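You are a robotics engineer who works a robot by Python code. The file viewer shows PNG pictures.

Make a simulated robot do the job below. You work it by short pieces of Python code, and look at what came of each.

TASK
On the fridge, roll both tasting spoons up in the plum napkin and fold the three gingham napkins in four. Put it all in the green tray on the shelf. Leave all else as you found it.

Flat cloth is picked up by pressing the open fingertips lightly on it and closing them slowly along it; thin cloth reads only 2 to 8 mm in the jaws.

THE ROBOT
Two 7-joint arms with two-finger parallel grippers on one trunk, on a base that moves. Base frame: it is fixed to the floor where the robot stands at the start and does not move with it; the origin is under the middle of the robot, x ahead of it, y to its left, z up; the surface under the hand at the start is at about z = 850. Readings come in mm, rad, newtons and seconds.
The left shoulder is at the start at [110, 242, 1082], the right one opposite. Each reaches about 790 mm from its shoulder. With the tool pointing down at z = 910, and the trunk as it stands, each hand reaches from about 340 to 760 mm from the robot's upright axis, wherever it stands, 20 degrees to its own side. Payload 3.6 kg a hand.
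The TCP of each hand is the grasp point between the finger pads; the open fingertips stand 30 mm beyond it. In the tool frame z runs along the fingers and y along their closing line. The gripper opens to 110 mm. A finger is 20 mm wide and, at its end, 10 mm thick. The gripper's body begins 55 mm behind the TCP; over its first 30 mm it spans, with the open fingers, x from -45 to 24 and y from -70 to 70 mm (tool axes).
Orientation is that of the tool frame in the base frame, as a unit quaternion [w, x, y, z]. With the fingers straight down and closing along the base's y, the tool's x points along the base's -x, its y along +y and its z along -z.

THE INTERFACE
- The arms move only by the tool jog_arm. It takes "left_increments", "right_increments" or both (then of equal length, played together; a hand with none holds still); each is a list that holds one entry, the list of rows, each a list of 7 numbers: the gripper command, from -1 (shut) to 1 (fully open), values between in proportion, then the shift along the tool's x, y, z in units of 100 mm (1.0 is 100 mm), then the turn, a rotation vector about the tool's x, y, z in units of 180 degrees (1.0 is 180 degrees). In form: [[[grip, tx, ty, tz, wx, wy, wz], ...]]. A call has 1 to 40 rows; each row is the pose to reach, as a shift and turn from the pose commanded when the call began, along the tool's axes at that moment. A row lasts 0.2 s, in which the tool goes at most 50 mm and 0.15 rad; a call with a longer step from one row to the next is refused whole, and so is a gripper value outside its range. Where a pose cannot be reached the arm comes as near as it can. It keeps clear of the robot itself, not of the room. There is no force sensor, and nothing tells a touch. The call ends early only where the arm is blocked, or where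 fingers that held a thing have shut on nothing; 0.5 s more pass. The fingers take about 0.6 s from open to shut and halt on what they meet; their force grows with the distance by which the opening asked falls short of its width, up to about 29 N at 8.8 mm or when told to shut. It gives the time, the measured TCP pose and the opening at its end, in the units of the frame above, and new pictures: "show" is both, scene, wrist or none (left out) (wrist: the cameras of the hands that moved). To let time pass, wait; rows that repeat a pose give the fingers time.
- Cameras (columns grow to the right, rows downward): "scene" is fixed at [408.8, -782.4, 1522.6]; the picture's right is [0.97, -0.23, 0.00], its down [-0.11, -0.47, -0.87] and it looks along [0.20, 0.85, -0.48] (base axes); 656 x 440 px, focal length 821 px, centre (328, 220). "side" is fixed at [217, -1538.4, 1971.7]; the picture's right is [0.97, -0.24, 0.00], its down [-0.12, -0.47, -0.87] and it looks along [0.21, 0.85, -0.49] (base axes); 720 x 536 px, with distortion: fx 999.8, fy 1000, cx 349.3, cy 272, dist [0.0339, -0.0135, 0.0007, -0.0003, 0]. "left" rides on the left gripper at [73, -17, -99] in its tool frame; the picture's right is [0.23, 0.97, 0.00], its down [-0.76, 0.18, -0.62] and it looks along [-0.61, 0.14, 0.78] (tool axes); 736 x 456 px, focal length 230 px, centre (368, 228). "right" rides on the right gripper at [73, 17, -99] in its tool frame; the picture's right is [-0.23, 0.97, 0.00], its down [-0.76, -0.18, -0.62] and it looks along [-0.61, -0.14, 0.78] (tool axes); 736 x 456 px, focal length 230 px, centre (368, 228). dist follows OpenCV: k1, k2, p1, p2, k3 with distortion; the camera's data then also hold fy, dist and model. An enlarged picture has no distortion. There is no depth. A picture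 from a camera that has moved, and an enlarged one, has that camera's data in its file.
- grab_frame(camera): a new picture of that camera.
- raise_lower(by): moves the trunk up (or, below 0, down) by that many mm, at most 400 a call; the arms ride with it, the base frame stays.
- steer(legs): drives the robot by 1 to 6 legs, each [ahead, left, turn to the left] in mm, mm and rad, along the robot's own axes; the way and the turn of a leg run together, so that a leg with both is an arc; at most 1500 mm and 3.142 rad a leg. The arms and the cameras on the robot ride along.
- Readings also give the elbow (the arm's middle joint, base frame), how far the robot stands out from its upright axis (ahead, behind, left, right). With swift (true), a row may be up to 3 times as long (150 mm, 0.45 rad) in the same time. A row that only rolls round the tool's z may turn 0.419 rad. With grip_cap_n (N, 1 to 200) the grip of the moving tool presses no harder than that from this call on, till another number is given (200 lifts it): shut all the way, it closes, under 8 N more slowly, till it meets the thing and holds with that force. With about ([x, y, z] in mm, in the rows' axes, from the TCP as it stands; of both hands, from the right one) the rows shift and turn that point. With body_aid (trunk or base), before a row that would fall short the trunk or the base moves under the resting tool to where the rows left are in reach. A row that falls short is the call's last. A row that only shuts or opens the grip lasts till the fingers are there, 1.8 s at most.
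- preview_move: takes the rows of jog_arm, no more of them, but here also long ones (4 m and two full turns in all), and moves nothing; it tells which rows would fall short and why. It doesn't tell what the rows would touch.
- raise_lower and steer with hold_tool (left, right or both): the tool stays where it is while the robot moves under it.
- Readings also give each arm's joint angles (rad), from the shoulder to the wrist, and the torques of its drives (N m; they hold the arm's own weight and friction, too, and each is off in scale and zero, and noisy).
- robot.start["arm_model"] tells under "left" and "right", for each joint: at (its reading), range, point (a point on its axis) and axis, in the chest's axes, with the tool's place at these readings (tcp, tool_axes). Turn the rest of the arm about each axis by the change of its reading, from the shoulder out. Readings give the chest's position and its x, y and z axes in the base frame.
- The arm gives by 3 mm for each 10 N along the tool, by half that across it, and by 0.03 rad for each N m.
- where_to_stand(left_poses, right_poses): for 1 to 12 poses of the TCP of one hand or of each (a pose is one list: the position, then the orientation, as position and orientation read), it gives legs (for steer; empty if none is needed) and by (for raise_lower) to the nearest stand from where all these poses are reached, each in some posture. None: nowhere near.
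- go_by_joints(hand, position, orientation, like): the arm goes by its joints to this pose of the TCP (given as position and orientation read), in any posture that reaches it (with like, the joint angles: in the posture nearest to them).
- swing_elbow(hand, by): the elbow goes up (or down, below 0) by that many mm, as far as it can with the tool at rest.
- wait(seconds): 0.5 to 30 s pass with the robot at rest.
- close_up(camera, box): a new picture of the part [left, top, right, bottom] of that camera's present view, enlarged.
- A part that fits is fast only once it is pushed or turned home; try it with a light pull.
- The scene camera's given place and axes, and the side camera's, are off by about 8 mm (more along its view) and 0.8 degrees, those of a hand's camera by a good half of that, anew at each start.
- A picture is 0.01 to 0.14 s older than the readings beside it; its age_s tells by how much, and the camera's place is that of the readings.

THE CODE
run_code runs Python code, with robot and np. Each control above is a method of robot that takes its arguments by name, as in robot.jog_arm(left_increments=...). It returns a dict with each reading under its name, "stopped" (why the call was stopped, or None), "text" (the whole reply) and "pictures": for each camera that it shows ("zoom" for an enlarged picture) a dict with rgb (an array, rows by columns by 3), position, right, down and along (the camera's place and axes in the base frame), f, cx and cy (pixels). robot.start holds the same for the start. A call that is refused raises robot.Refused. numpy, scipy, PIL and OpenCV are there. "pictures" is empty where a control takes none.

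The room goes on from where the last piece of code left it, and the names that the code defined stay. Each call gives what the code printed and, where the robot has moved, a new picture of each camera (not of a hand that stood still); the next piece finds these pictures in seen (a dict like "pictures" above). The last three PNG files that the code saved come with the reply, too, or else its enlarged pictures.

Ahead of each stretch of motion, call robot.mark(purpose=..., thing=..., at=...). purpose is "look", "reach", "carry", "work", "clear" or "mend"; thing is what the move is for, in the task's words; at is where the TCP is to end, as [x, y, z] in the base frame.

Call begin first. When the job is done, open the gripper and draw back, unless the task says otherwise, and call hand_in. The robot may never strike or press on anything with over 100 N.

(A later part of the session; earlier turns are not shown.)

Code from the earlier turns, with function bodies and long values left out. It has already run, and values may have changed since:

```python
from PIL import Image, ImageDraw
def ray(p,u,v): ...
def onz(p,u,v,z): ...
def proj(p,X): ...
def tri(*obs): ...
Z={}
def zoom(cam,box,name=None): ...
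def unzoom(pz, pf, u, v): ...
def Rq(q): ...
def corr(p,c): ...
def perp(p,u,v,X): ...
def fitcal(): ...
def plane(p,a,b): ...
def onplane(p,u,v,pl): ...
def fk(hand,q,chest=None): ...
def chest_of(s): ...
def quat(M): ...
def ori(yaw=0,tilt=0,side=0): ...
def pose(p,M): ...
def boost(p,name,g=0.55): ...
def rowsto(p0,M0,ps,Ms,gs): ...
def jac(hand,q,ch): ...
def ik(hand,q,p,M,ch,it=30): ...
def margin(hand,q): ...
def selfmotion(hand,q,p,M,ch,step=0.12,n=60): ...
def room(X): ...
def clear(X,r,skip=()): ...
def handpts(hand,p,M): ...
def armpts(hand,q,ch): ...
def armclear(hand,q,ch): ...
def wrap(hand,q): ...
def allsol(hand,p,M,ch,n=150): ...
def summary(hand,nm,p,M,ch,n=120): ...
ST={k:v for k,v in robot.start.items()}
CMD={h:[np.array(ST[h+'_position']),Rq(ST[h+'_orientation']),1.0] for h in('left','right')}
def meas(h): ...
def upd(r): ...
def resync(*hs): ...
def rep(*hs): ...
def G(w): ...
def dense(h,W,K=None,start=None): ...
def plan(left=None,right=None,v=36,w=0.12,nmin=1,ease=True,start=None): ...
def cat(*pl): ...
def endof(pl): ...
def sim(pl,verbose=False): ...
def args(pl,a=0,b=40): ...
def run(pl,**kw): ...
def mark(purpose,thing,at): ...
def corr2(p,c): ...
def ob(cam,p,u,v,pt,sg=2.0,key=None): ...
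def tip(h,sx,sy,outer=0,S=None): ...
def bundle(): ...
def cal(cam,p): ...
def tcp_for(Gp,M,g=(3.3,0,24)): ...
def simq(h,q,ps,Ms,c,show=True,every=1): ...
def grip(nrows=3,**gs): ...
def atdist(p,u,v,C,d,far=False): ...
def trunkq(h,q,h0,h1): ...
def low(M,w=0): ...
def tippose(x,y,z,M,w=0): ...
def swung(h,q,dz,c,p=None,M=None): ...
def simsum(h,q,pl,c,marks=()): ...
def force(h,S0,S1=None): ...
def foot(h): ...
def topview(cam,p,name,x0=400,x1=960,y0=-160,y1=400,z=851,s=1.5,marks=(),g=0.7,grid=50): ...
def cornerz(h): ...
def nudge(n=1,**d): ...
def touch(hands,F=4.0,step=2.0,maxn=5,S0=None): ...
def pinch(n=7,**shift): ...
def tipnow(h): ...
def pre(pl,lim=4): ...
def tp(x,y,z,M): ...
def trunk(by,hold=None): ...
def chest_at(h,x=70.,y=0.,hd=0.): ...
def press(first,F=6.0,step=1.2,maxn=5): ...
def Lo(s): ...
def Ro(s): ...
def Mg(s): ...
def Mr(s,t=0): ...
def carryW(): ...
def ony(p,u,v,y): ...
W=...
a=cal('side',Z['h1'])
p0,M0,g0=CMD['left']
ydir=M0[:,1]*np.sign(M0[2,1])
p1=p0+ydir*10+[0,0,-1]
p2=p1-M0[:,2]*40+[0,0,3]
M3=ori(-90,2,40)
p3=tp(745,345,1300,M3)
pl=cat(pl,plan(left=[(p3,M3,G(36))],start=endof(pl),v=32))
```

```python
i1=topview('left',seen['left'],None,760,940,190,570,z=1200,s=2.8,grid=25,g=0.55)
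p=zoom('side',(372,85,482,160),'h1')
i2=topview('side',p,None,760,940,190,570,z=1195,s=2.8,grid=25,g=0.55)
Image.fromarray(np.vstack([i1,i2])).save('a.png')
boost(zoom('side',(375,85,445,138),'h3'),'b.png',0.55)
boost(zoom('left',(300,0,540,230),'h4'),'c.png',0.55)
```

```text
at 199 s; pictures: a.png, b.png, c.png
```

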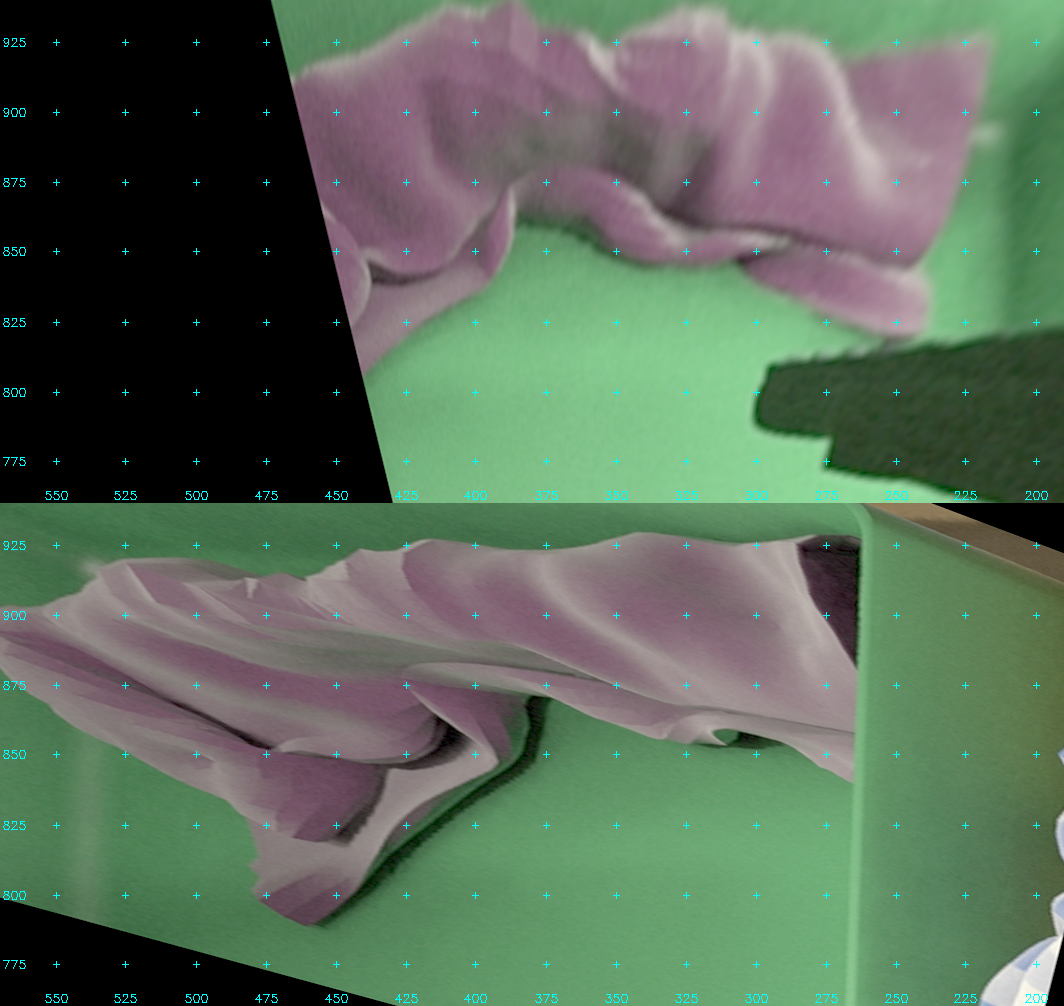

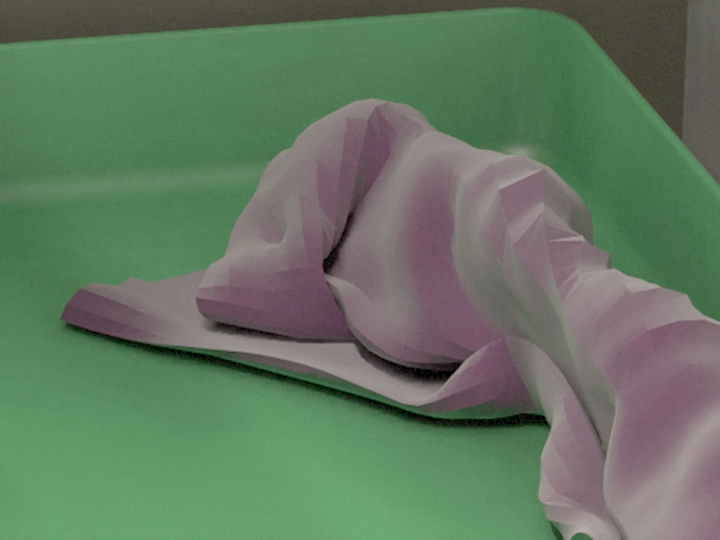

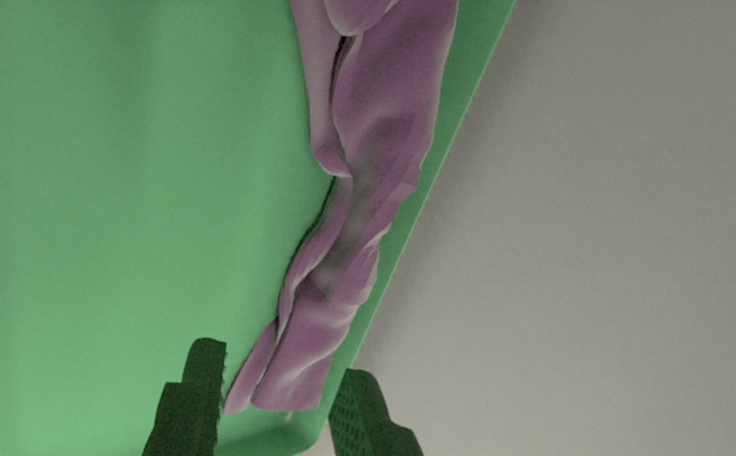

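```python
Mk=ori(-166,-44,0); print(Mk.round(2))
ph=tp(782,452,1250,Mk)
pl=plan(left=[(ph,Mk,G(44))],v=30,w=0.135)
if pre(pl):
    mark('mend','plum napkin roll, loose corner',tp(805,456,1187,Mk)); run(pl)
    pL=robot.grab_frame(camera='left')['pictures']['left']
    topview('left',pL,'a.png',730,940,190,570,z=1192,s=2.8,grid=25,g=0.55)
```

```text
[[ 0.7   0.24  0.67]
 [ 0.17 -0.97  0.17]
 [ 0.69  0.   -0.72]]
sim left 13 margin (0.66, 3, 0) {} end q [ 2.03  0.75 -1.81  0.92  1.8  -1.23 -2.33] elb [ 351.  433. 1350.]
left p [ 761.2  447.5 1271.1] err [-0.6  0.5 -0.5] rot 0.005 w 42.2 q [ 2.03  0.76 -1.8   0.94  1.78 -1.24 -2.33] elb [ 349.  435. 1349.] ('wallL', 60)
t 202.1 chest [98.4, 0.2, 1266.9] base [70.3, -1.0, 0.0]
at 202 s; pictures: scene, left, side, a.png
```

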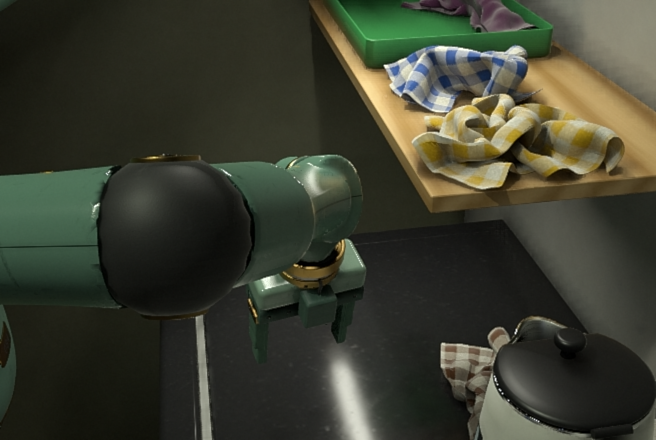

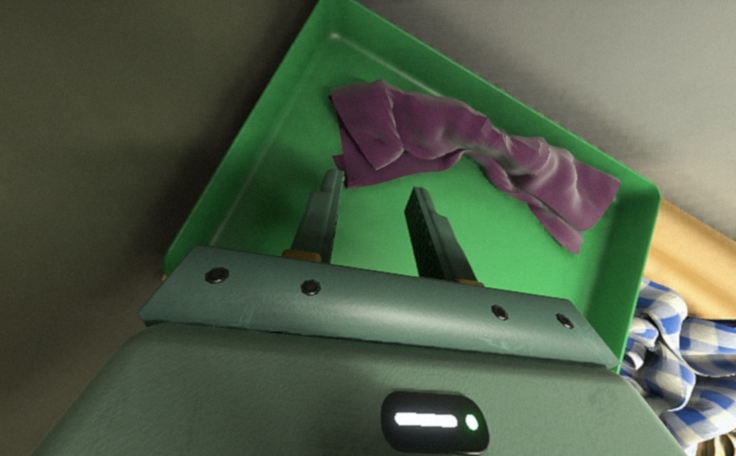

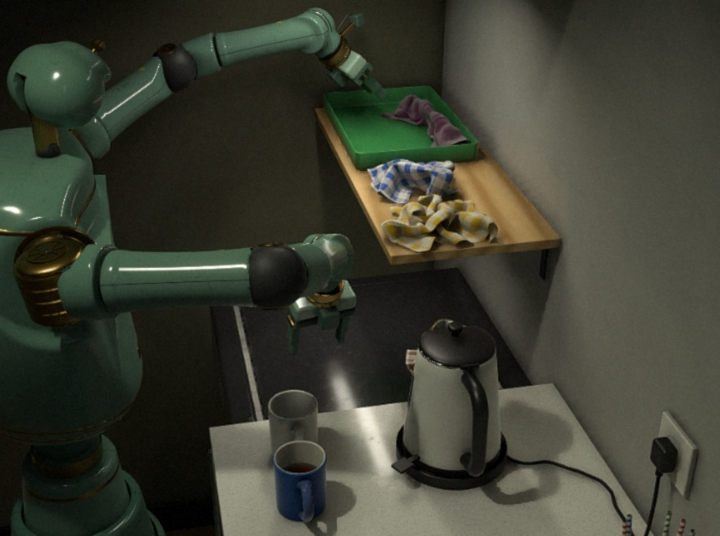

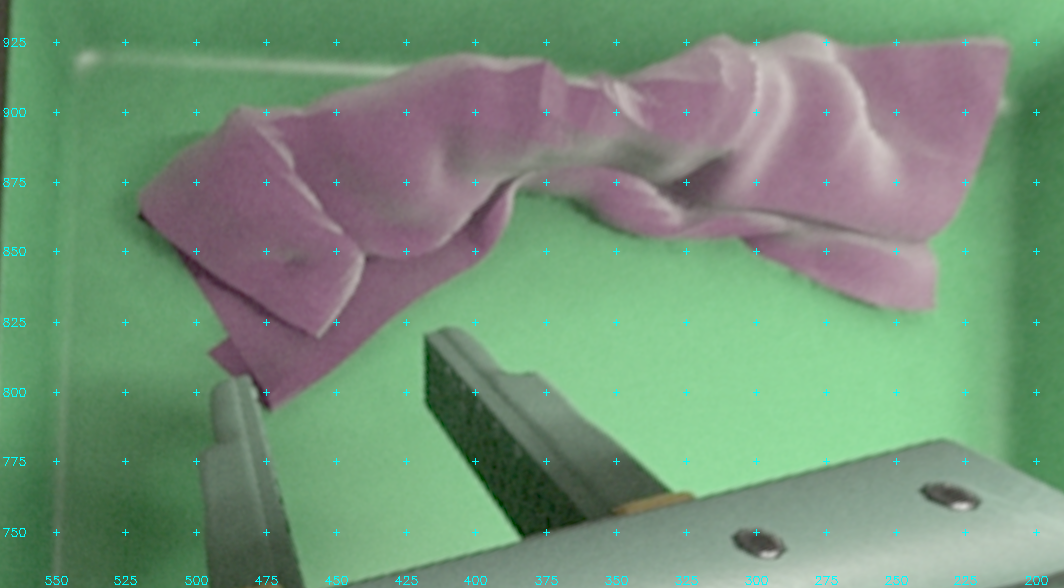

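```python
pz=zoom('left',(310,60,450,200),'k1'); boost(pz,'a.png',0.55)
pz=zoom('left',(500,140,660,280),'k2'); boost(pz,'b.png',0.55)
print(Z['k1']['rgb'].shape)
```

```text
(456, 736, 3)
at 202 s; pictures: a.png, b.png
```

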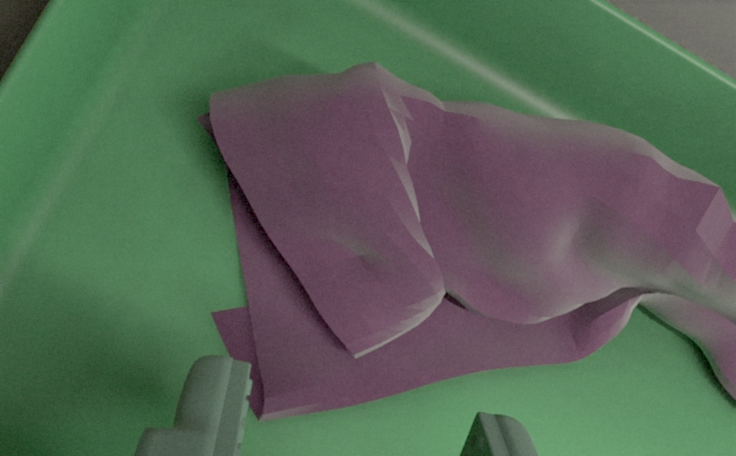

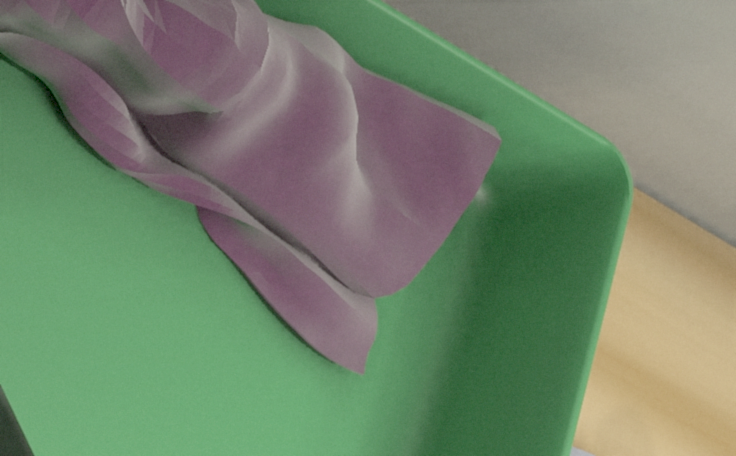

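```python
k1=cal('left',Z['k1']);k2=cal('left',Z['k2']);h3=cal('side',Z['h3']);h1=cal('side',Z['h1'])
print('corner',tri((k1,260,419),(h3,63,318)))
print('hem tip',tri((k1,212,313),(h3,130,279)))
print('tube corner',tri((k1,356,357),(h3,197,300)))
print('pleat top',tri((k1,375,64),(h3,385,102)))
print('rim BR',tri((k2,630,160),(cal('side',Z['tray_side']),655,322)))
print('rim BL',tri((cal('left',pL),330,-8),(cal('side',Z['tray_side']),468,113)))
for z in(1187,1193): print([onz(k2,u,v,z).round() for u,v in[(364,375),(200,210),(376,298),(500,138)]])
```

```text
corner (array([ 793.227,  473.23 , 1190.366]), [0.1, 0.1])
hem tip (array([ 815.032,  496.717, 1188.857]), [0.1, 0.1])
tube corner (array([ 817.887,  456.387, 1198.095]), [0.3, 0.3])
pleat top (array([ 867.944,  480.339, 1231.077]), [1.5, 1.5])
rim BR (array([ 914.006,  202.24 , 1222.097]), [3.1, 3.1])
rim BL (array([ 924.804,  546.134, 1222.844]), [1.3, 1.3])
[array([ 832.,  229., 1187.]), array([ 857.,  301., 1187.]), array([ 857.,  233., 1187.]), array([ 929.,  204., 1187.])]
[array([ 829.,  236., 1193.]), array([ 854.,  306., 1193.]), array([ 853.,  240., 1193.]), array([ 923.,  211., 1193.])]
at 202 s; pictures: none, as the robot has not moved
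```

```python
Ma=ori(-160,-50,0); Mb=ori(-159,-57,0)
W=[(tippose(772,450,1200,Ma,18),Ma,G(18)),(tippose(779,454,1189,Ma,18),Ma,G(18))]
pl=plan(left=W,v=22)
pl=cat(pl,plan(left=[(tippose(806,468,1188.5,ori(-160,-53,0),18),ori(-160,-53,0),None),(tippose(842,491,1188.5,Mb,18),Mb,None)],start=endof(pl),v=13))
if pre(pl):
    mark('mend','plum napkin roll, loose corner',pl['left'][0][-1]); run(pl)
    pL=robot.grab_frame(camera='left')['pictures']['left']
    topview('left',pL,'a.png',730,940,190,570,z=1195,s=2.8,grid=25,g=0.55)
    boost(zoom('side',(340,60,500,180),'h1'),'b.png',0.6)
```

```text
sim left 12 margin (0.65, 3, 3) {'shelf': (23, 11), 'wallL': (34, 11), 'trF': (-5, 6), 'trL': (37, 11)} end q [ 1.85  0.64 -1.85  0.69  1.47 -0.81 -2.28] elb [ 381.  406. 1308.]
NOT RUN
at 202 s; pictures: scene, side
```

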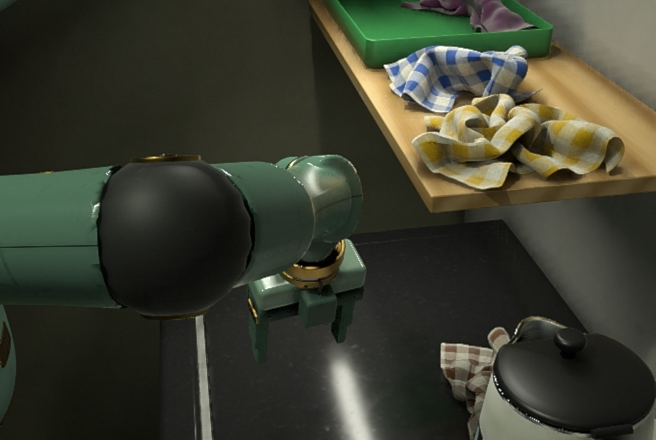

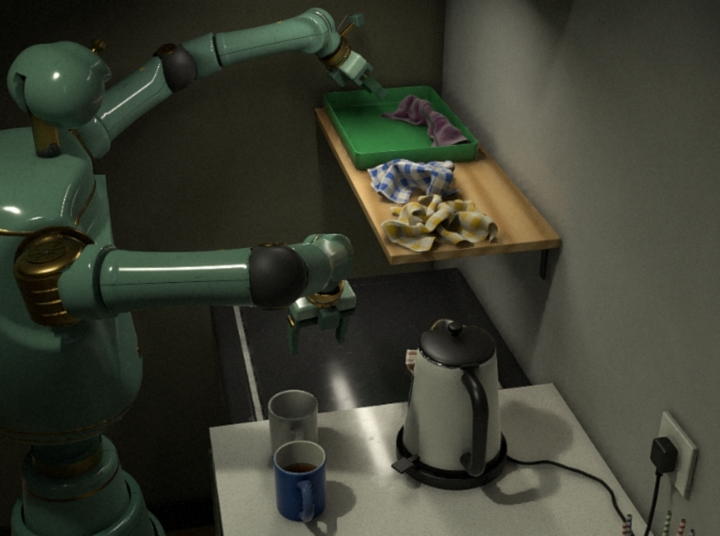

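```python
Ma=ori(-162,-34,0); Mm=ori(-161,-42,0); Mb=ori(-160,-54,0)
W=[(tippose(773,450,1202,Ma,18),Ma,G(18)),(tippose(779,454,1189,Ma,18),Ma,G(18))]
pl=plan(left=W,v=22)
pl=cat(pl,plan(left=[(tippose(806,468,1188.5,Mm,18),Mm,None),(tippose(842,491,1188.5,Mb,18),Mb,None)],start=endof(pl),v=13))
if pre(pl):
    mark('mend','plum napkin roll, loose corner',pl['left'][0][-1]); run(pl)
    pL=robot.grab_frame(camera='left')['pictures']['left']
    topview('left',pL,'a.png',730,940,190,570,z=1195,s=2.8,grid=25,g=0.55)
    boost(zoom('side',(340,60,500,180),'h1'),'b.png',0.6)
```

```text
sim left 11 margin (0.55, 4, 10) {'shelf': (27, 10), 'wallL': (31, 10), 'trF': (15, 5), 'trL': (35, 10)} end q [ 1.84  0.6  -1.84  0.59  1.62 -0.85 -2.43] elb [ 388.  394. 1309.]
left p [ 819.5  482.9 1214.9] err [0.3 0.2 0.7] rot 0.006 w 18.2 q [ 1.83  0.6  -1.78  0.58  1.6  -0.87 -2.44] elb [ 388.  395. 1306.] ('trF', 19)
t 204.8 chest [98.5, -0.0, 1266.9] base [70.2, -1.0, 0.0]
at 205 s; pictures: scene, left, side, a.png, b.png
```

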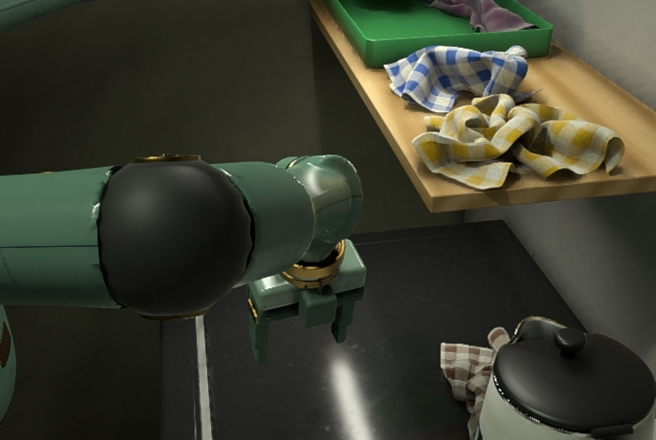

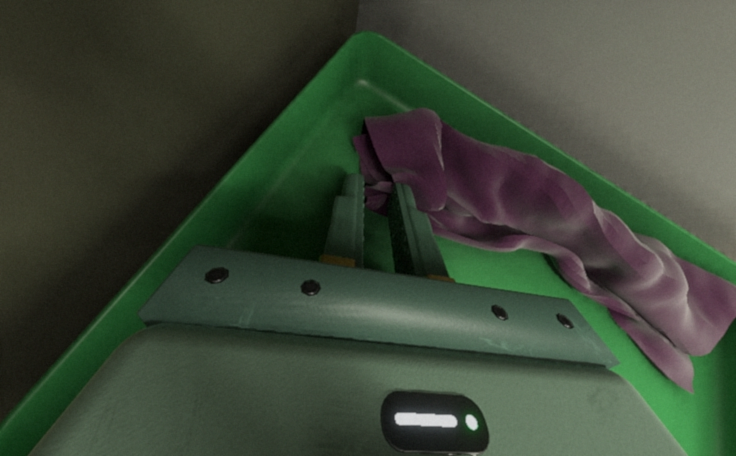

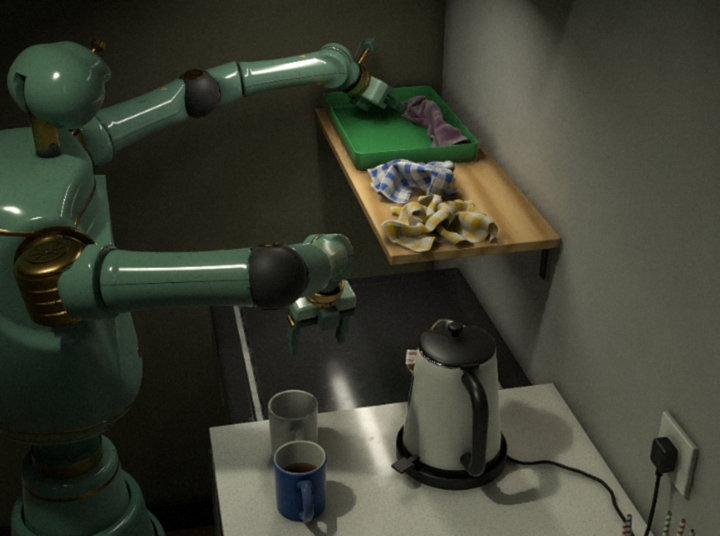

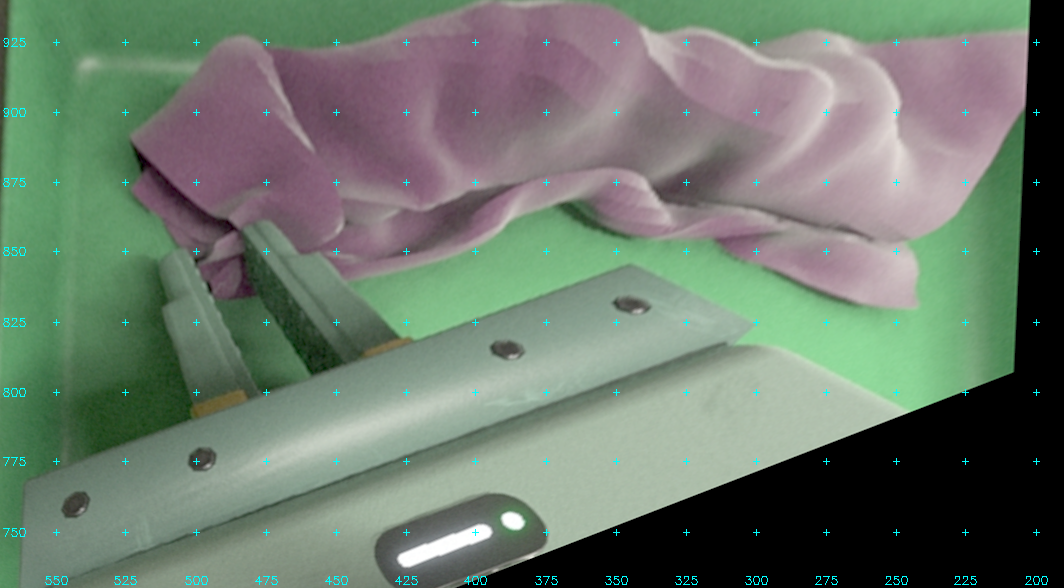

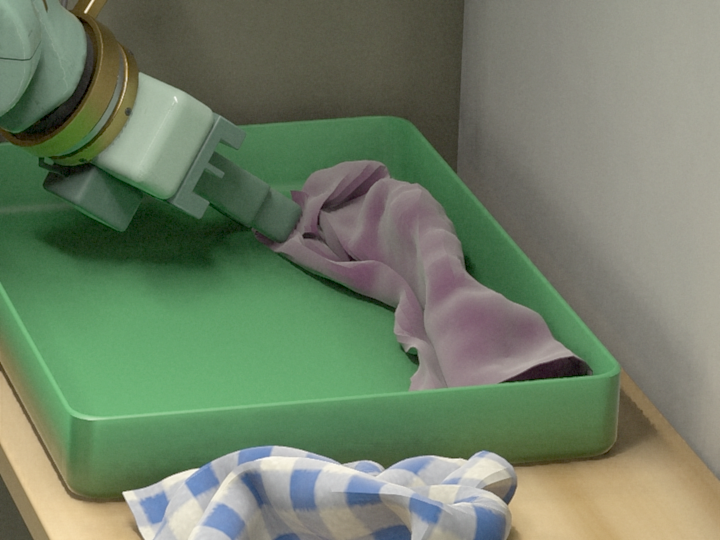

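```python
pR=robot.grab_frame(camera='right')['pictures']['right']; Z['brown_R']=pR
pz=zoom('right',(500,0,736,270),'brown1'); boost(pz,'b.png',0.7)
topview('right',pR,'a.png',660,950,-170,130,z=855,s=3,grid=25)
boost(zoom('scene',(420,300,560,440),'brown2'),'c.png',0.7)
```

```text
at 205 s; pictures: b.png, a.png, c.png
```

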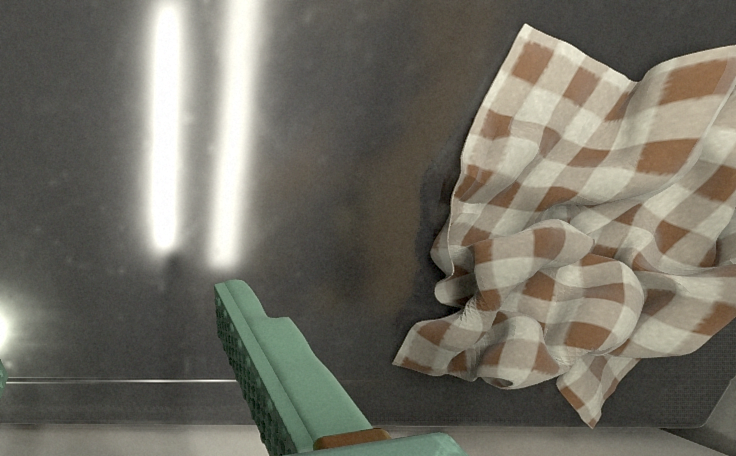

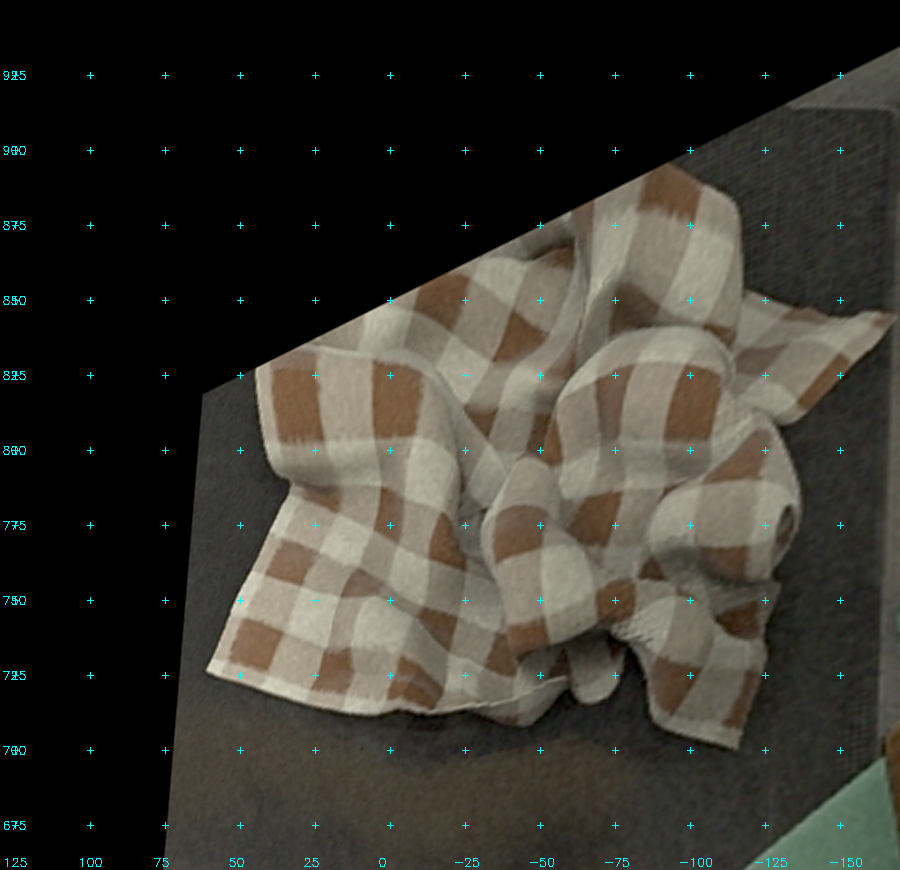

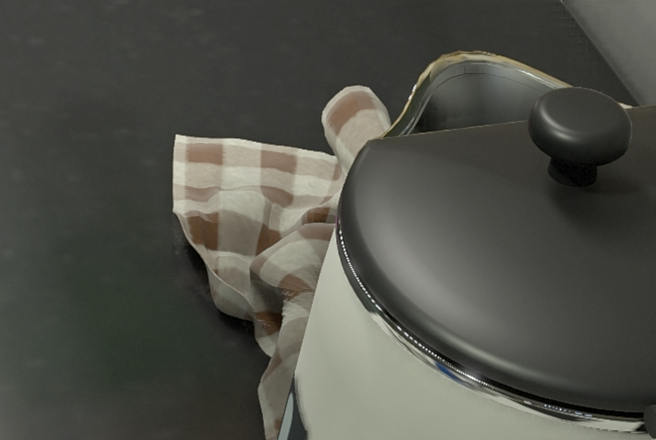

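```python
p0,M0,g0=CMD['left']
M1=ori(-158,-50,0); M2=ori(-135,-28,22)
W=[(p0+[-9,-3,16],M0,None),(tp(790,455,1258,M1),M1,G(22)),(tp(705,370,1290,M2),M2,G(28))]
pl=plan(left=W,v=36,w=0.13)
if pre(pl):
    mark('clear','plum napkin roll',W[-1][0]); run(pl)
    pL=robot.grab_frame(camera='left')['pictures']['left']
    topview('left',pL,'a.png',730,940,190,570,z=1198,s=2.8,grid=25,g=0.55)
    boost(zoom('side',(340,60,500,180),'h1'),'b.png',0.6)
```

```text
sim left 8 margin (0.66, 7, 0) {'shelf': (44, 0), 'wallL': (35, 0), 'trF': (27, 0), 'trL': (40, 0)} end q [ 2.21  0.83 -1.81  1.26  2.04 -1.56 -1.56] elb [ 319.  452. 1383.]
left p [ 687.3  369.8 1315.2] err [-0.5  1.1  0.6] rot 0.003 w 26.4 q [ 2.26  0.82 -1.9   1.27  2.08 -1.52 -1.58] elb [ 314.  451. 1391.] ('wallL', 73)
t 207.0 chest [98.6, -0.0, 1266.6] base [70.3, -1.0, 0.0]
at 207 s; pictures: scene, left, side, a.png, b.png
```

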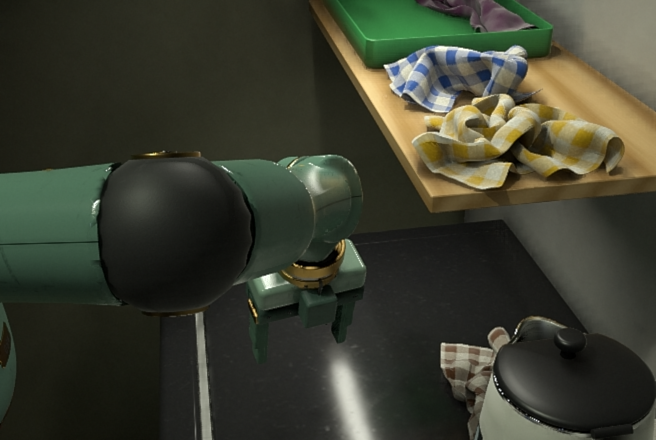

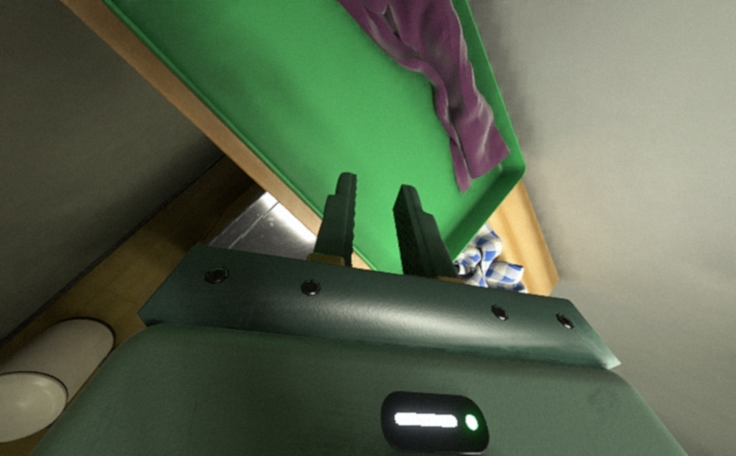

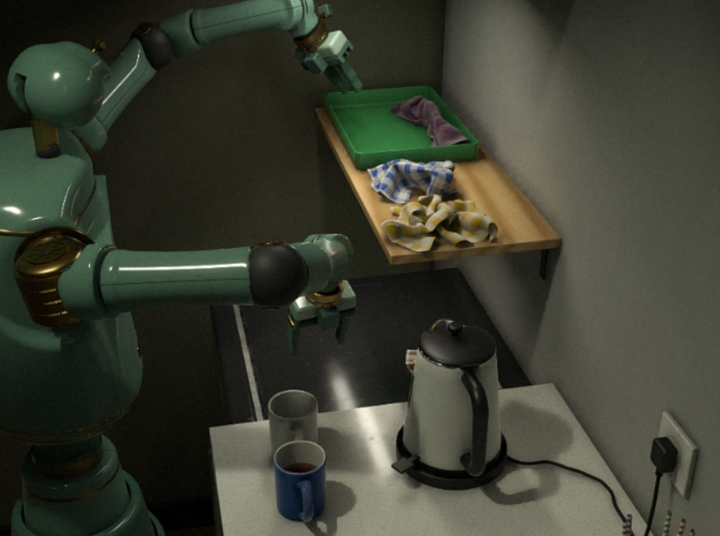

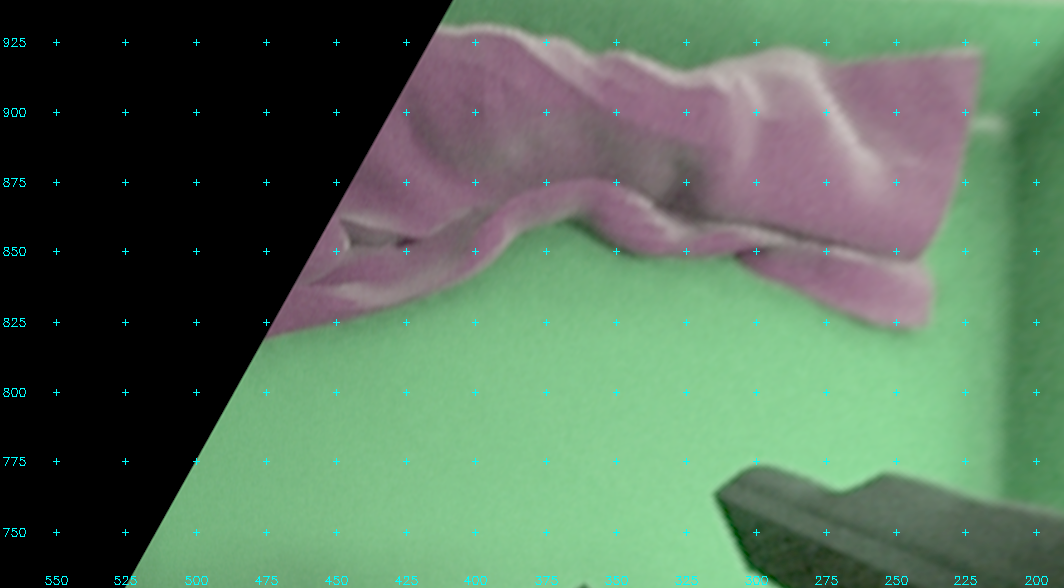

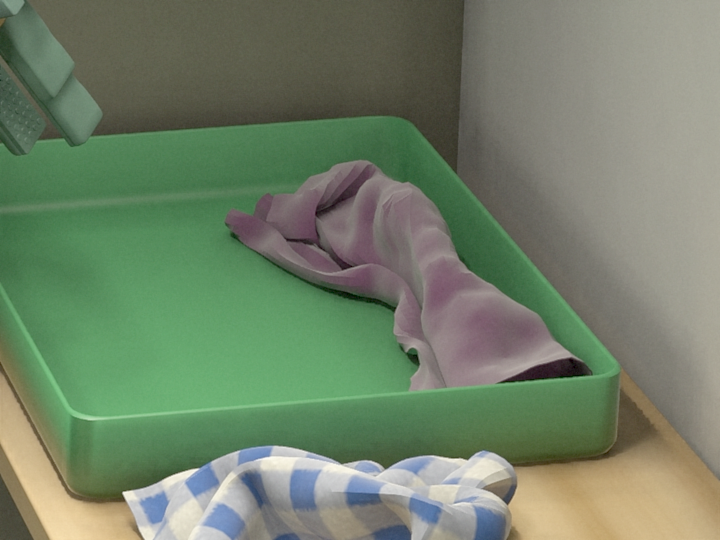

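```python
def gpts(hand,p,M,w=40):
    cy=-17 if hand=='left' else 17
    L=[[x,y,z] for x in np.linspace(-45,24,5) for y in np.linspace(-70,70,9) for z in(-55,-70,-85)]
    L+=[[x,y,z] for x in np.linspace(-32,32,4) for y in np.linspace(-66,66,8) for z in(-100,-120)]
    L+=[[x,s*(w/2+o),z] for x in(-10,10) for s in(-1,1) for o in(0,14) for z in(30,0,-30)]
    L+=[[73+a,cy+b,-104+c_] for a in(-22,22) for b in(-22,22) for c_ in(-15,15)]
    L+=[[50*np.cos(t),50*np.sin(t),z] for t in np.linspace(0,6.28,12) for z in(-135,-165,-190,-220)]
    return p+np.array(L)@M.T
from scipy.spatial.distance import cdist
def gap(l,r,w=40): return round(float(cdist(gpts('left',*l[:2],w),gpts('right',*r[:2],w)).min()),1)
def gaps(pl): return min(gap((a,A),(b,B),(g+1)*55) for a,A,g,b,B in zip(*pl['left'],*pl['right'][:2]))
c=chest_of(ST)
for yl,yr,tl,tr in[(-35,-10,38,38),(-42,-8,38,35),(-48,-5,40,32),(-45,-12,45,25)]:
    Ml=ori(yl,tl);Mr_=ori(yr,tr)
    l=(tippose(738,42,848,Ml,34),Ml); r=(tippose(720,-102,850,Mr_,34),Mr_)
    print(yl,yr,gap(l,r))
summary('left','A',*l,c); summary('right','B',*r,c)
Ml=ori(-42,38);Mr_=ori(-8,35)
l=(tippose(738,42,848,Ml,34),Ml); r=(tippose(720,-102,850,Mr_,34),Mr_)
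summary('left','A',*l,c); summary('right','B',*r,c)
```

```text
-35 -10 20.1
-42 -8 27.5
-48 -5 38.8
-45 -12 31.6
A 54
    -1 29 [ 1.19  0.22 -1.56  0.78  1.73 -0.49 -0.27] [ 396.  281. 1126.] ('fridge', 23) elbow z 1055.0 1195.0
    1 25 [ 0.97  0.15 -0.93  0.78 -2.24  0.78  2.44] [ 370.  264. 1081.] ('fridge', 23) elbow z 1054.0 1192.0
B 33
    -1 21 [ 1.26  0.1  -1.57  0.8   1.24 -1.23  1.45] [ 407. -245. 1145.] ('counter', 28) elbow z 1071.0 1213.0
    1 12 [ 1.36  0.09 -1.81  0.8  -2.35  1.12 -2.27] [ 415. -242. 1166.] ('counter', 28) elbow z 1076.0 1195.0
A 41
    -1 22 [ 1.24  0.16 -1.61  0.73  1.67 -0.63 -0.06] [ 404.  263. 1138.] ('fridge', 40) elbow z 1069.0 1202.0
    1 19 [ 0.99  0.07 -0.84  0.73 -2.49  0.94  2.51] [ 376.  242. 1088.] ('fridge', 40) elbow z 1076.0 1199.0
B 42
    -1 22 [ 1.17  0.2  -1.5   1.02  0.91 -1.21  1.57] [ 395. -275. 1123.] ('counter', 20) elbow z 1035.0 1211.0
    1 18 [ 1.39  0.17 -1.94  1.02 -2.57  1.03 -1.96] [ 416. -267. 1172.] ('counter', 20) elbow z 1035.0 1232.0
at 207 s; pictures: none, as the robot has not moved
```

```python
def T(x,y,z,yaw,tilt,side=0,g=None):
    M=ori(yaw,tilt,side); return (tp(x,y,z,M),M,g)
WL=[T(600,265,1290,-105,-8,30,G(30)),T(572,190,1150,-75,14,22,G(34)),T(610,130,1000,-52,33,7,G(34)),T(712,62,900,-42,38,0,G(34))]
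WR=[T(530,-62,965,-70,-5,0,G(60)),T(560,-66,950,-48,12,0,G(45)),T(625,-85,930,-22,28,0,G(34)),T(698,-98,900,-8,35,0,G(34))]
pl0=plan(left=WL,right=WR,v=42,w=0.13)
print(gaps(pl0)); pre(pl0)
def seq(pls,c=None,q=None):
    c=c or chest_of(ST); q=dict(q or {h:np.array(ST[h+'_joint angles']) for h in('left','right')})
    for i,pl in enumerate(pls):
        print('part',i,'gap',gaps(pl) if len(pl)==2 else '')
        for h in pl: q[h]=simsum(h,q[h],pl,c)
    return q
pl1=plan(left=[T(738,42,856,-42,38)],right=[T(720,-102,857,-8,35)],start=endof(pl0))
pl2=plan(left=[T(680,100,930,-35,36),T(570,215,1060,-24,28),T(505,245,1165,-20,18)],right=[T(670,-85,930,-4,34),T(570,-45,1060,4,28),T(505,-35,1165,6,18)],start=endof(pl1))
pl3=plan(left=[T(540,245,1110,-20,22),T(690,245,995,-20,36)],right=[T(540,-35,1110,6,22),T(690,-35,995,6,36)],start=endof(pl2))
pl4=plan(left=[T(600,245,965,-20,36),T(545,245,856,-20,36)],right=[T(600,-35,965,6,35),T(545,-35,856,6,35)],start=endof(pl3))
seq([pl0,pl1,pl2,pl3,pl4]);
```

```text
42.4
sim left 20 margin (0.36, 3, 12) {'shelf': (22, 13)} end q [ 1.55  0.31 -2.08  1.14  1.69 -0.43  0.3 ] elb [ 419.  314. 1218.]
sim right 20 margin (0.08, 3, 19) {} end q [ 1.77  0.04 -2.49  1.27 -2.2   0.8  -1.54] elb [ 431. -238. 1277.]
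part 0 gap 42.4
   left 20 bad 0 margin (np.float64(0.36), 3, 12) {'shelf': (22, 13)} end q [ 1.55  0.31 -2.08  1.14  1.69 -0.43  0.3 ] elb [ 419.  314. 1218.]
   right 20 bad 0 margin (np.float64(0.08), 3, 19) {} end q [ 1.77  0.04 -2.49  1.27 -2.2   0.8  -1.54] elb [ 431. -238. 1277.]
part 1 gap 27.4
   left 4 bad 0 margin (np.float64(0.51), 3, 0) {'fridge': (42, 3)} end q [ 1.34  0.15 -1.9   0.74  1.91 -0.51 -0.09] elb [ 412.  260. 1160.]
   right 4 bad 0 margin (np.float64(0.08), 3, 3) {'counter': (20, 3), 'spout': (42, 3)} end q [ 1.61  0.   -2.49  1.03 -2.13  0.73 -1.65] elb [ 429. -225. 1228.]
part 2 gap 33.3
   left 14 bad 0 margin (np.float64(0.05), 3, 11) {'shelf': (38, 6)} end q [ 2.73  0.85 -2.51  2.13  2.25 -1.17  0.92] elb [ 242.  465. 1446.]
   right 14 bad 0 margin (np.float64(0.07), 3, 0) {'counter': (30, 0)} end q [ 2.5   0.23 -2.13  1.92 -1.49  1.18 -2.14] elb [ 336. -289. 1485.]
part 3 gap 139.1
   left 9 bad 0 margin (np.float64(0.07), 3, 1) {'shelf': (12, 7), 'trF': (41, 7)} end q [ 1.98  0.69 -2.39  1.59  1.48 -0.5   0.88] elb [ 364.  426. 1326.]
   right 9 bad 0 margin (np.float64(0.13), 3, 8) {'shelf': (9, 6)} end q [ 2.    0.02 -2.43  1.42 -2.04  0.74 -1.75] elb [ 420. -229. 1349.]
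part 4 gap 151.5
   left 8 bad 0 margin (np.float64(0.16), 3, 1) {'shelf': (24, 0), 'wallL': (39, 5)} end q [ 1.54  0.94 -2.25  1.95  0.49 -0.72  1.66] elb [ 317.  480. 1224.]
   right 8 bad 0 margin (np.float64(0.06), 3, 6) {'shelf': (20, 0)} end q [ 1.74 -0.01 -2.49  1.77 -2.79  1.07 -1.15] elb [ 431. -222. 1267.]
at 207 s; pictures: scene, side
```

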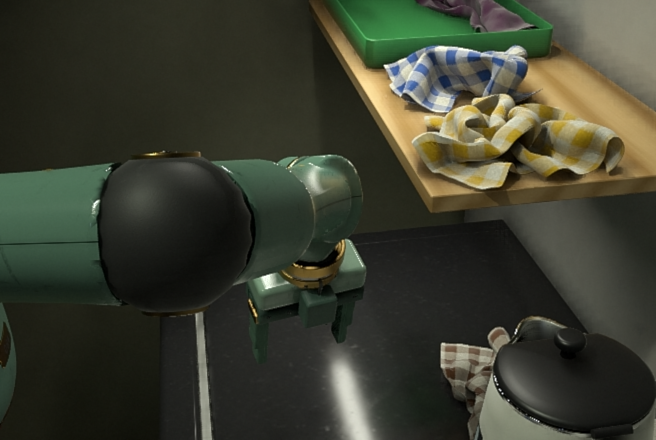

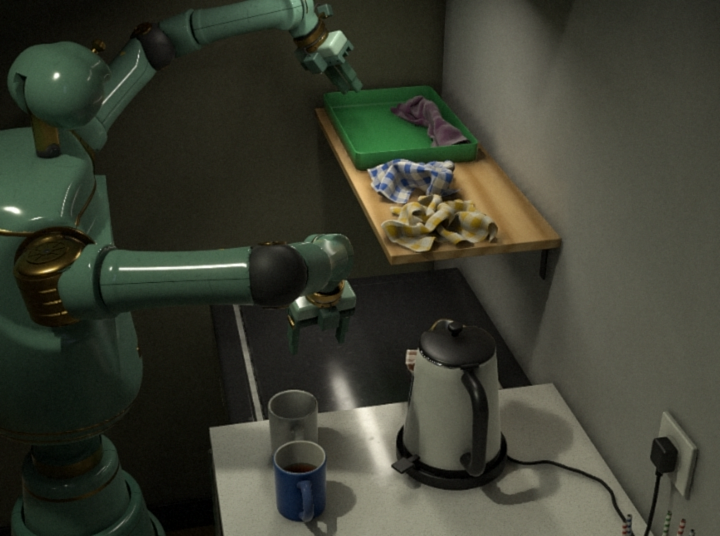

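```python
if pre(pl0):
    mark('reach','brown gingham napkin',pl1['left'][0][-1]); run(pl0)
    S={h:robot.grab_frame(camera=h)['pictures'][h] for h in('left','right')}
    i1=topview('left',S['left'],None,660,900,-170,130,z=851,s=2.4,grid=25)
    i2=topview('right',S['right'],None,660,900,-170,130,z=851,s=2.4,grid=25)
    Image.fromarray(np.hstack([i1,i2])).save('a.png')
```

```text
sim left 20 margin (0.36, 3, 12) {'shelf': (22, 13)} end q [ 1.55  0.31 -2.08  1.14  1.69 -0.43  0.3 ] elb [ 419.  314. 1218.]
sim right 20 margin (0.08, 3, 19) {} end q [ 1.77  0.04 -2.49  1.27 -2.2   0.8  -1.54] elb [ 431. -238. 1277.]
left p [697.9  74.  924.4] err [-0.4 -0.4  0.8] rot 0.001 w 32.3 q [ 1.54  0.32 -2.05  1.15  1.65 -0.45  0.33] elb [ 418.  317. 1215.] ('shelf', 43)
right p [680.2 -96.3 925. ] err [-0.8 -0.7  0.4] rot 0.009 w 33.7 q [ 1.68  0.14 -2.28  1.28 -2.37  0.97 -1.68] elb [ 430. -265. 1253.] ('spout', 48)
t 211.5 chest [98.3, -0.0, 1266.4] base [70.2, -1.0, 0.0]
at 212 s; pictures: scene, right, left, side, a.png
```

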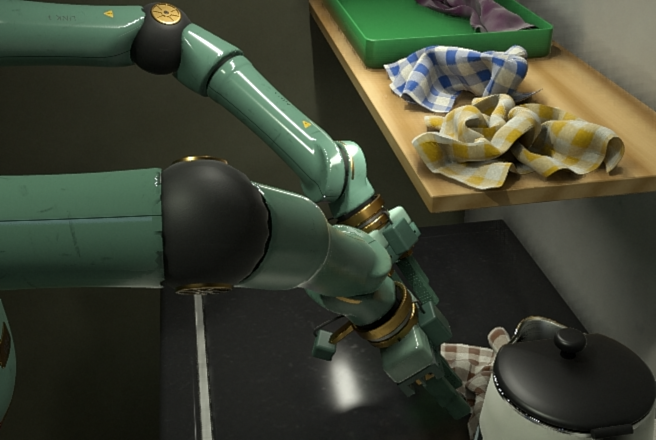

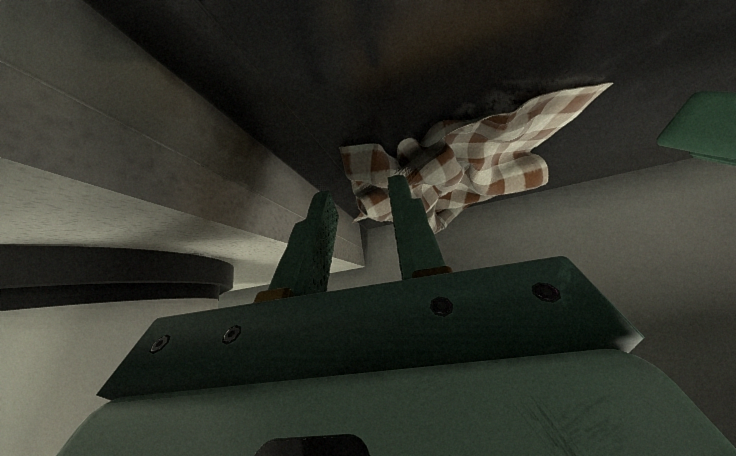

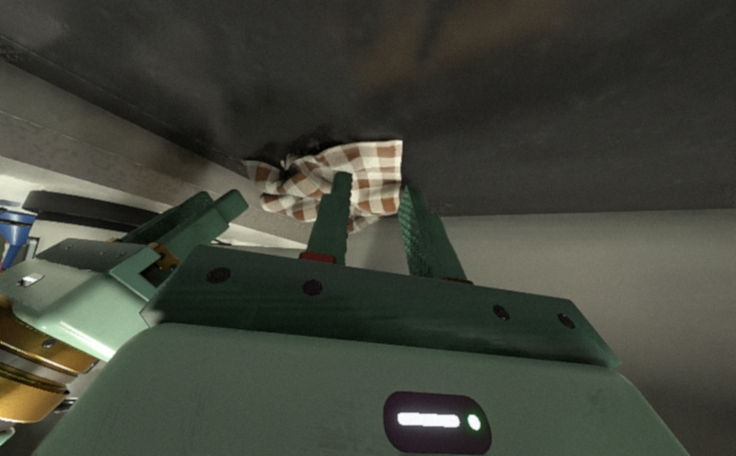

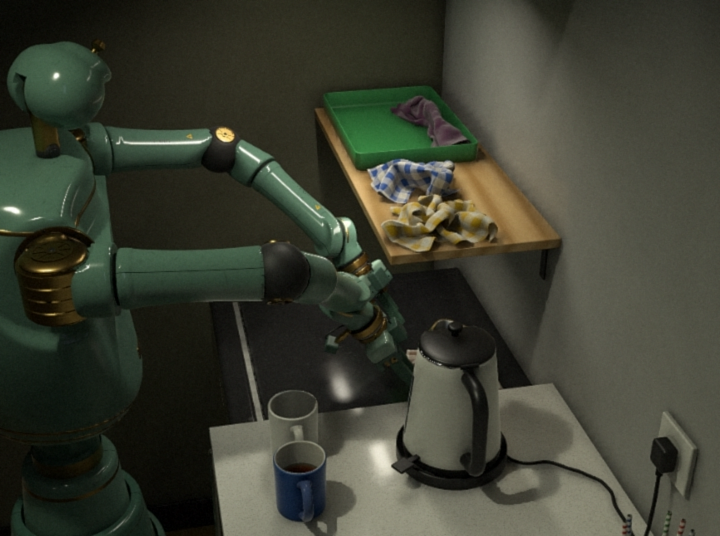

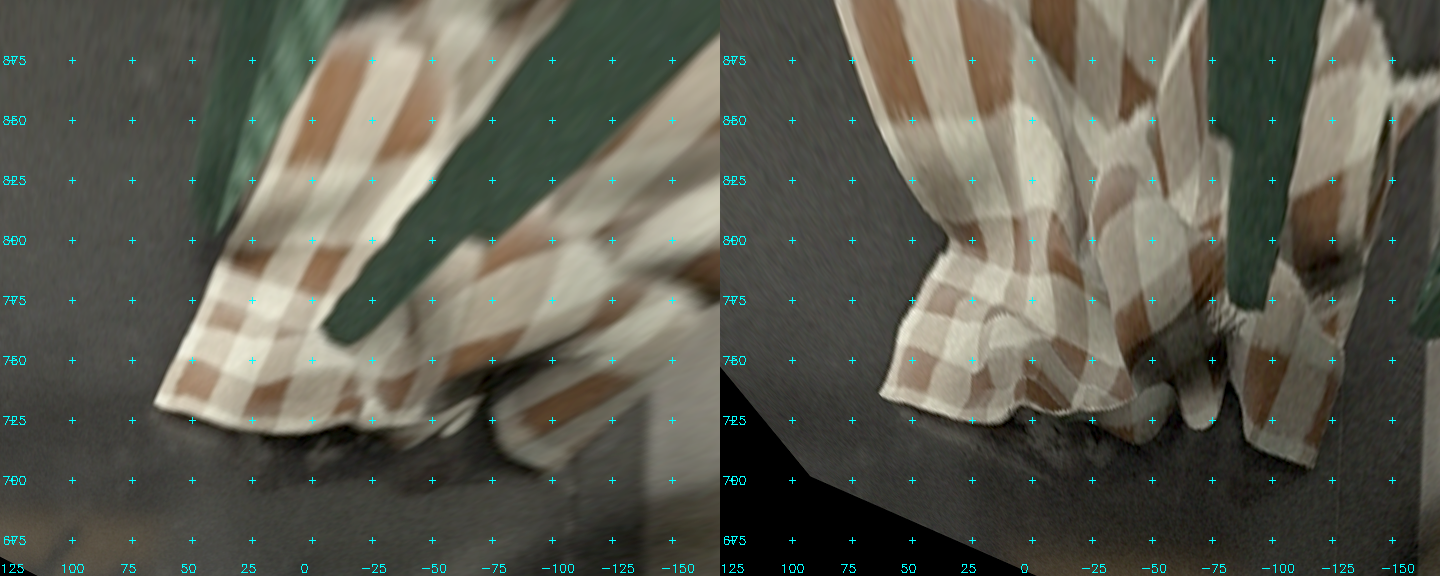

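```python
boost(zoom('right',(320,115,450,205),'B'),'a.png',0.5)
boost(zoom('left',(290,115,430,205),'A'),'b.png',0.7)
b1=cal('right',Z['brown1']); 
print('B',tri((b1,392,364),(cal('right',S['right']),338,147.5)))
print('A',tri((b1,527,23),(cal('right',S['right']),613,82)), tri((cal('left',S['left']),403,140),(cal('scene',Z['brown2']),175,135)))
```

```text
B (array([ 701.288, -116.225,  853.813]), [0.3, 0.3])
A (array([730.647,  61.426, 852.266]), [1.4, 1.4]) (array([736.949,  63.879, 846.999]), [0.3, 0.3])
at 212 s; pictures: a.png, b.png
```

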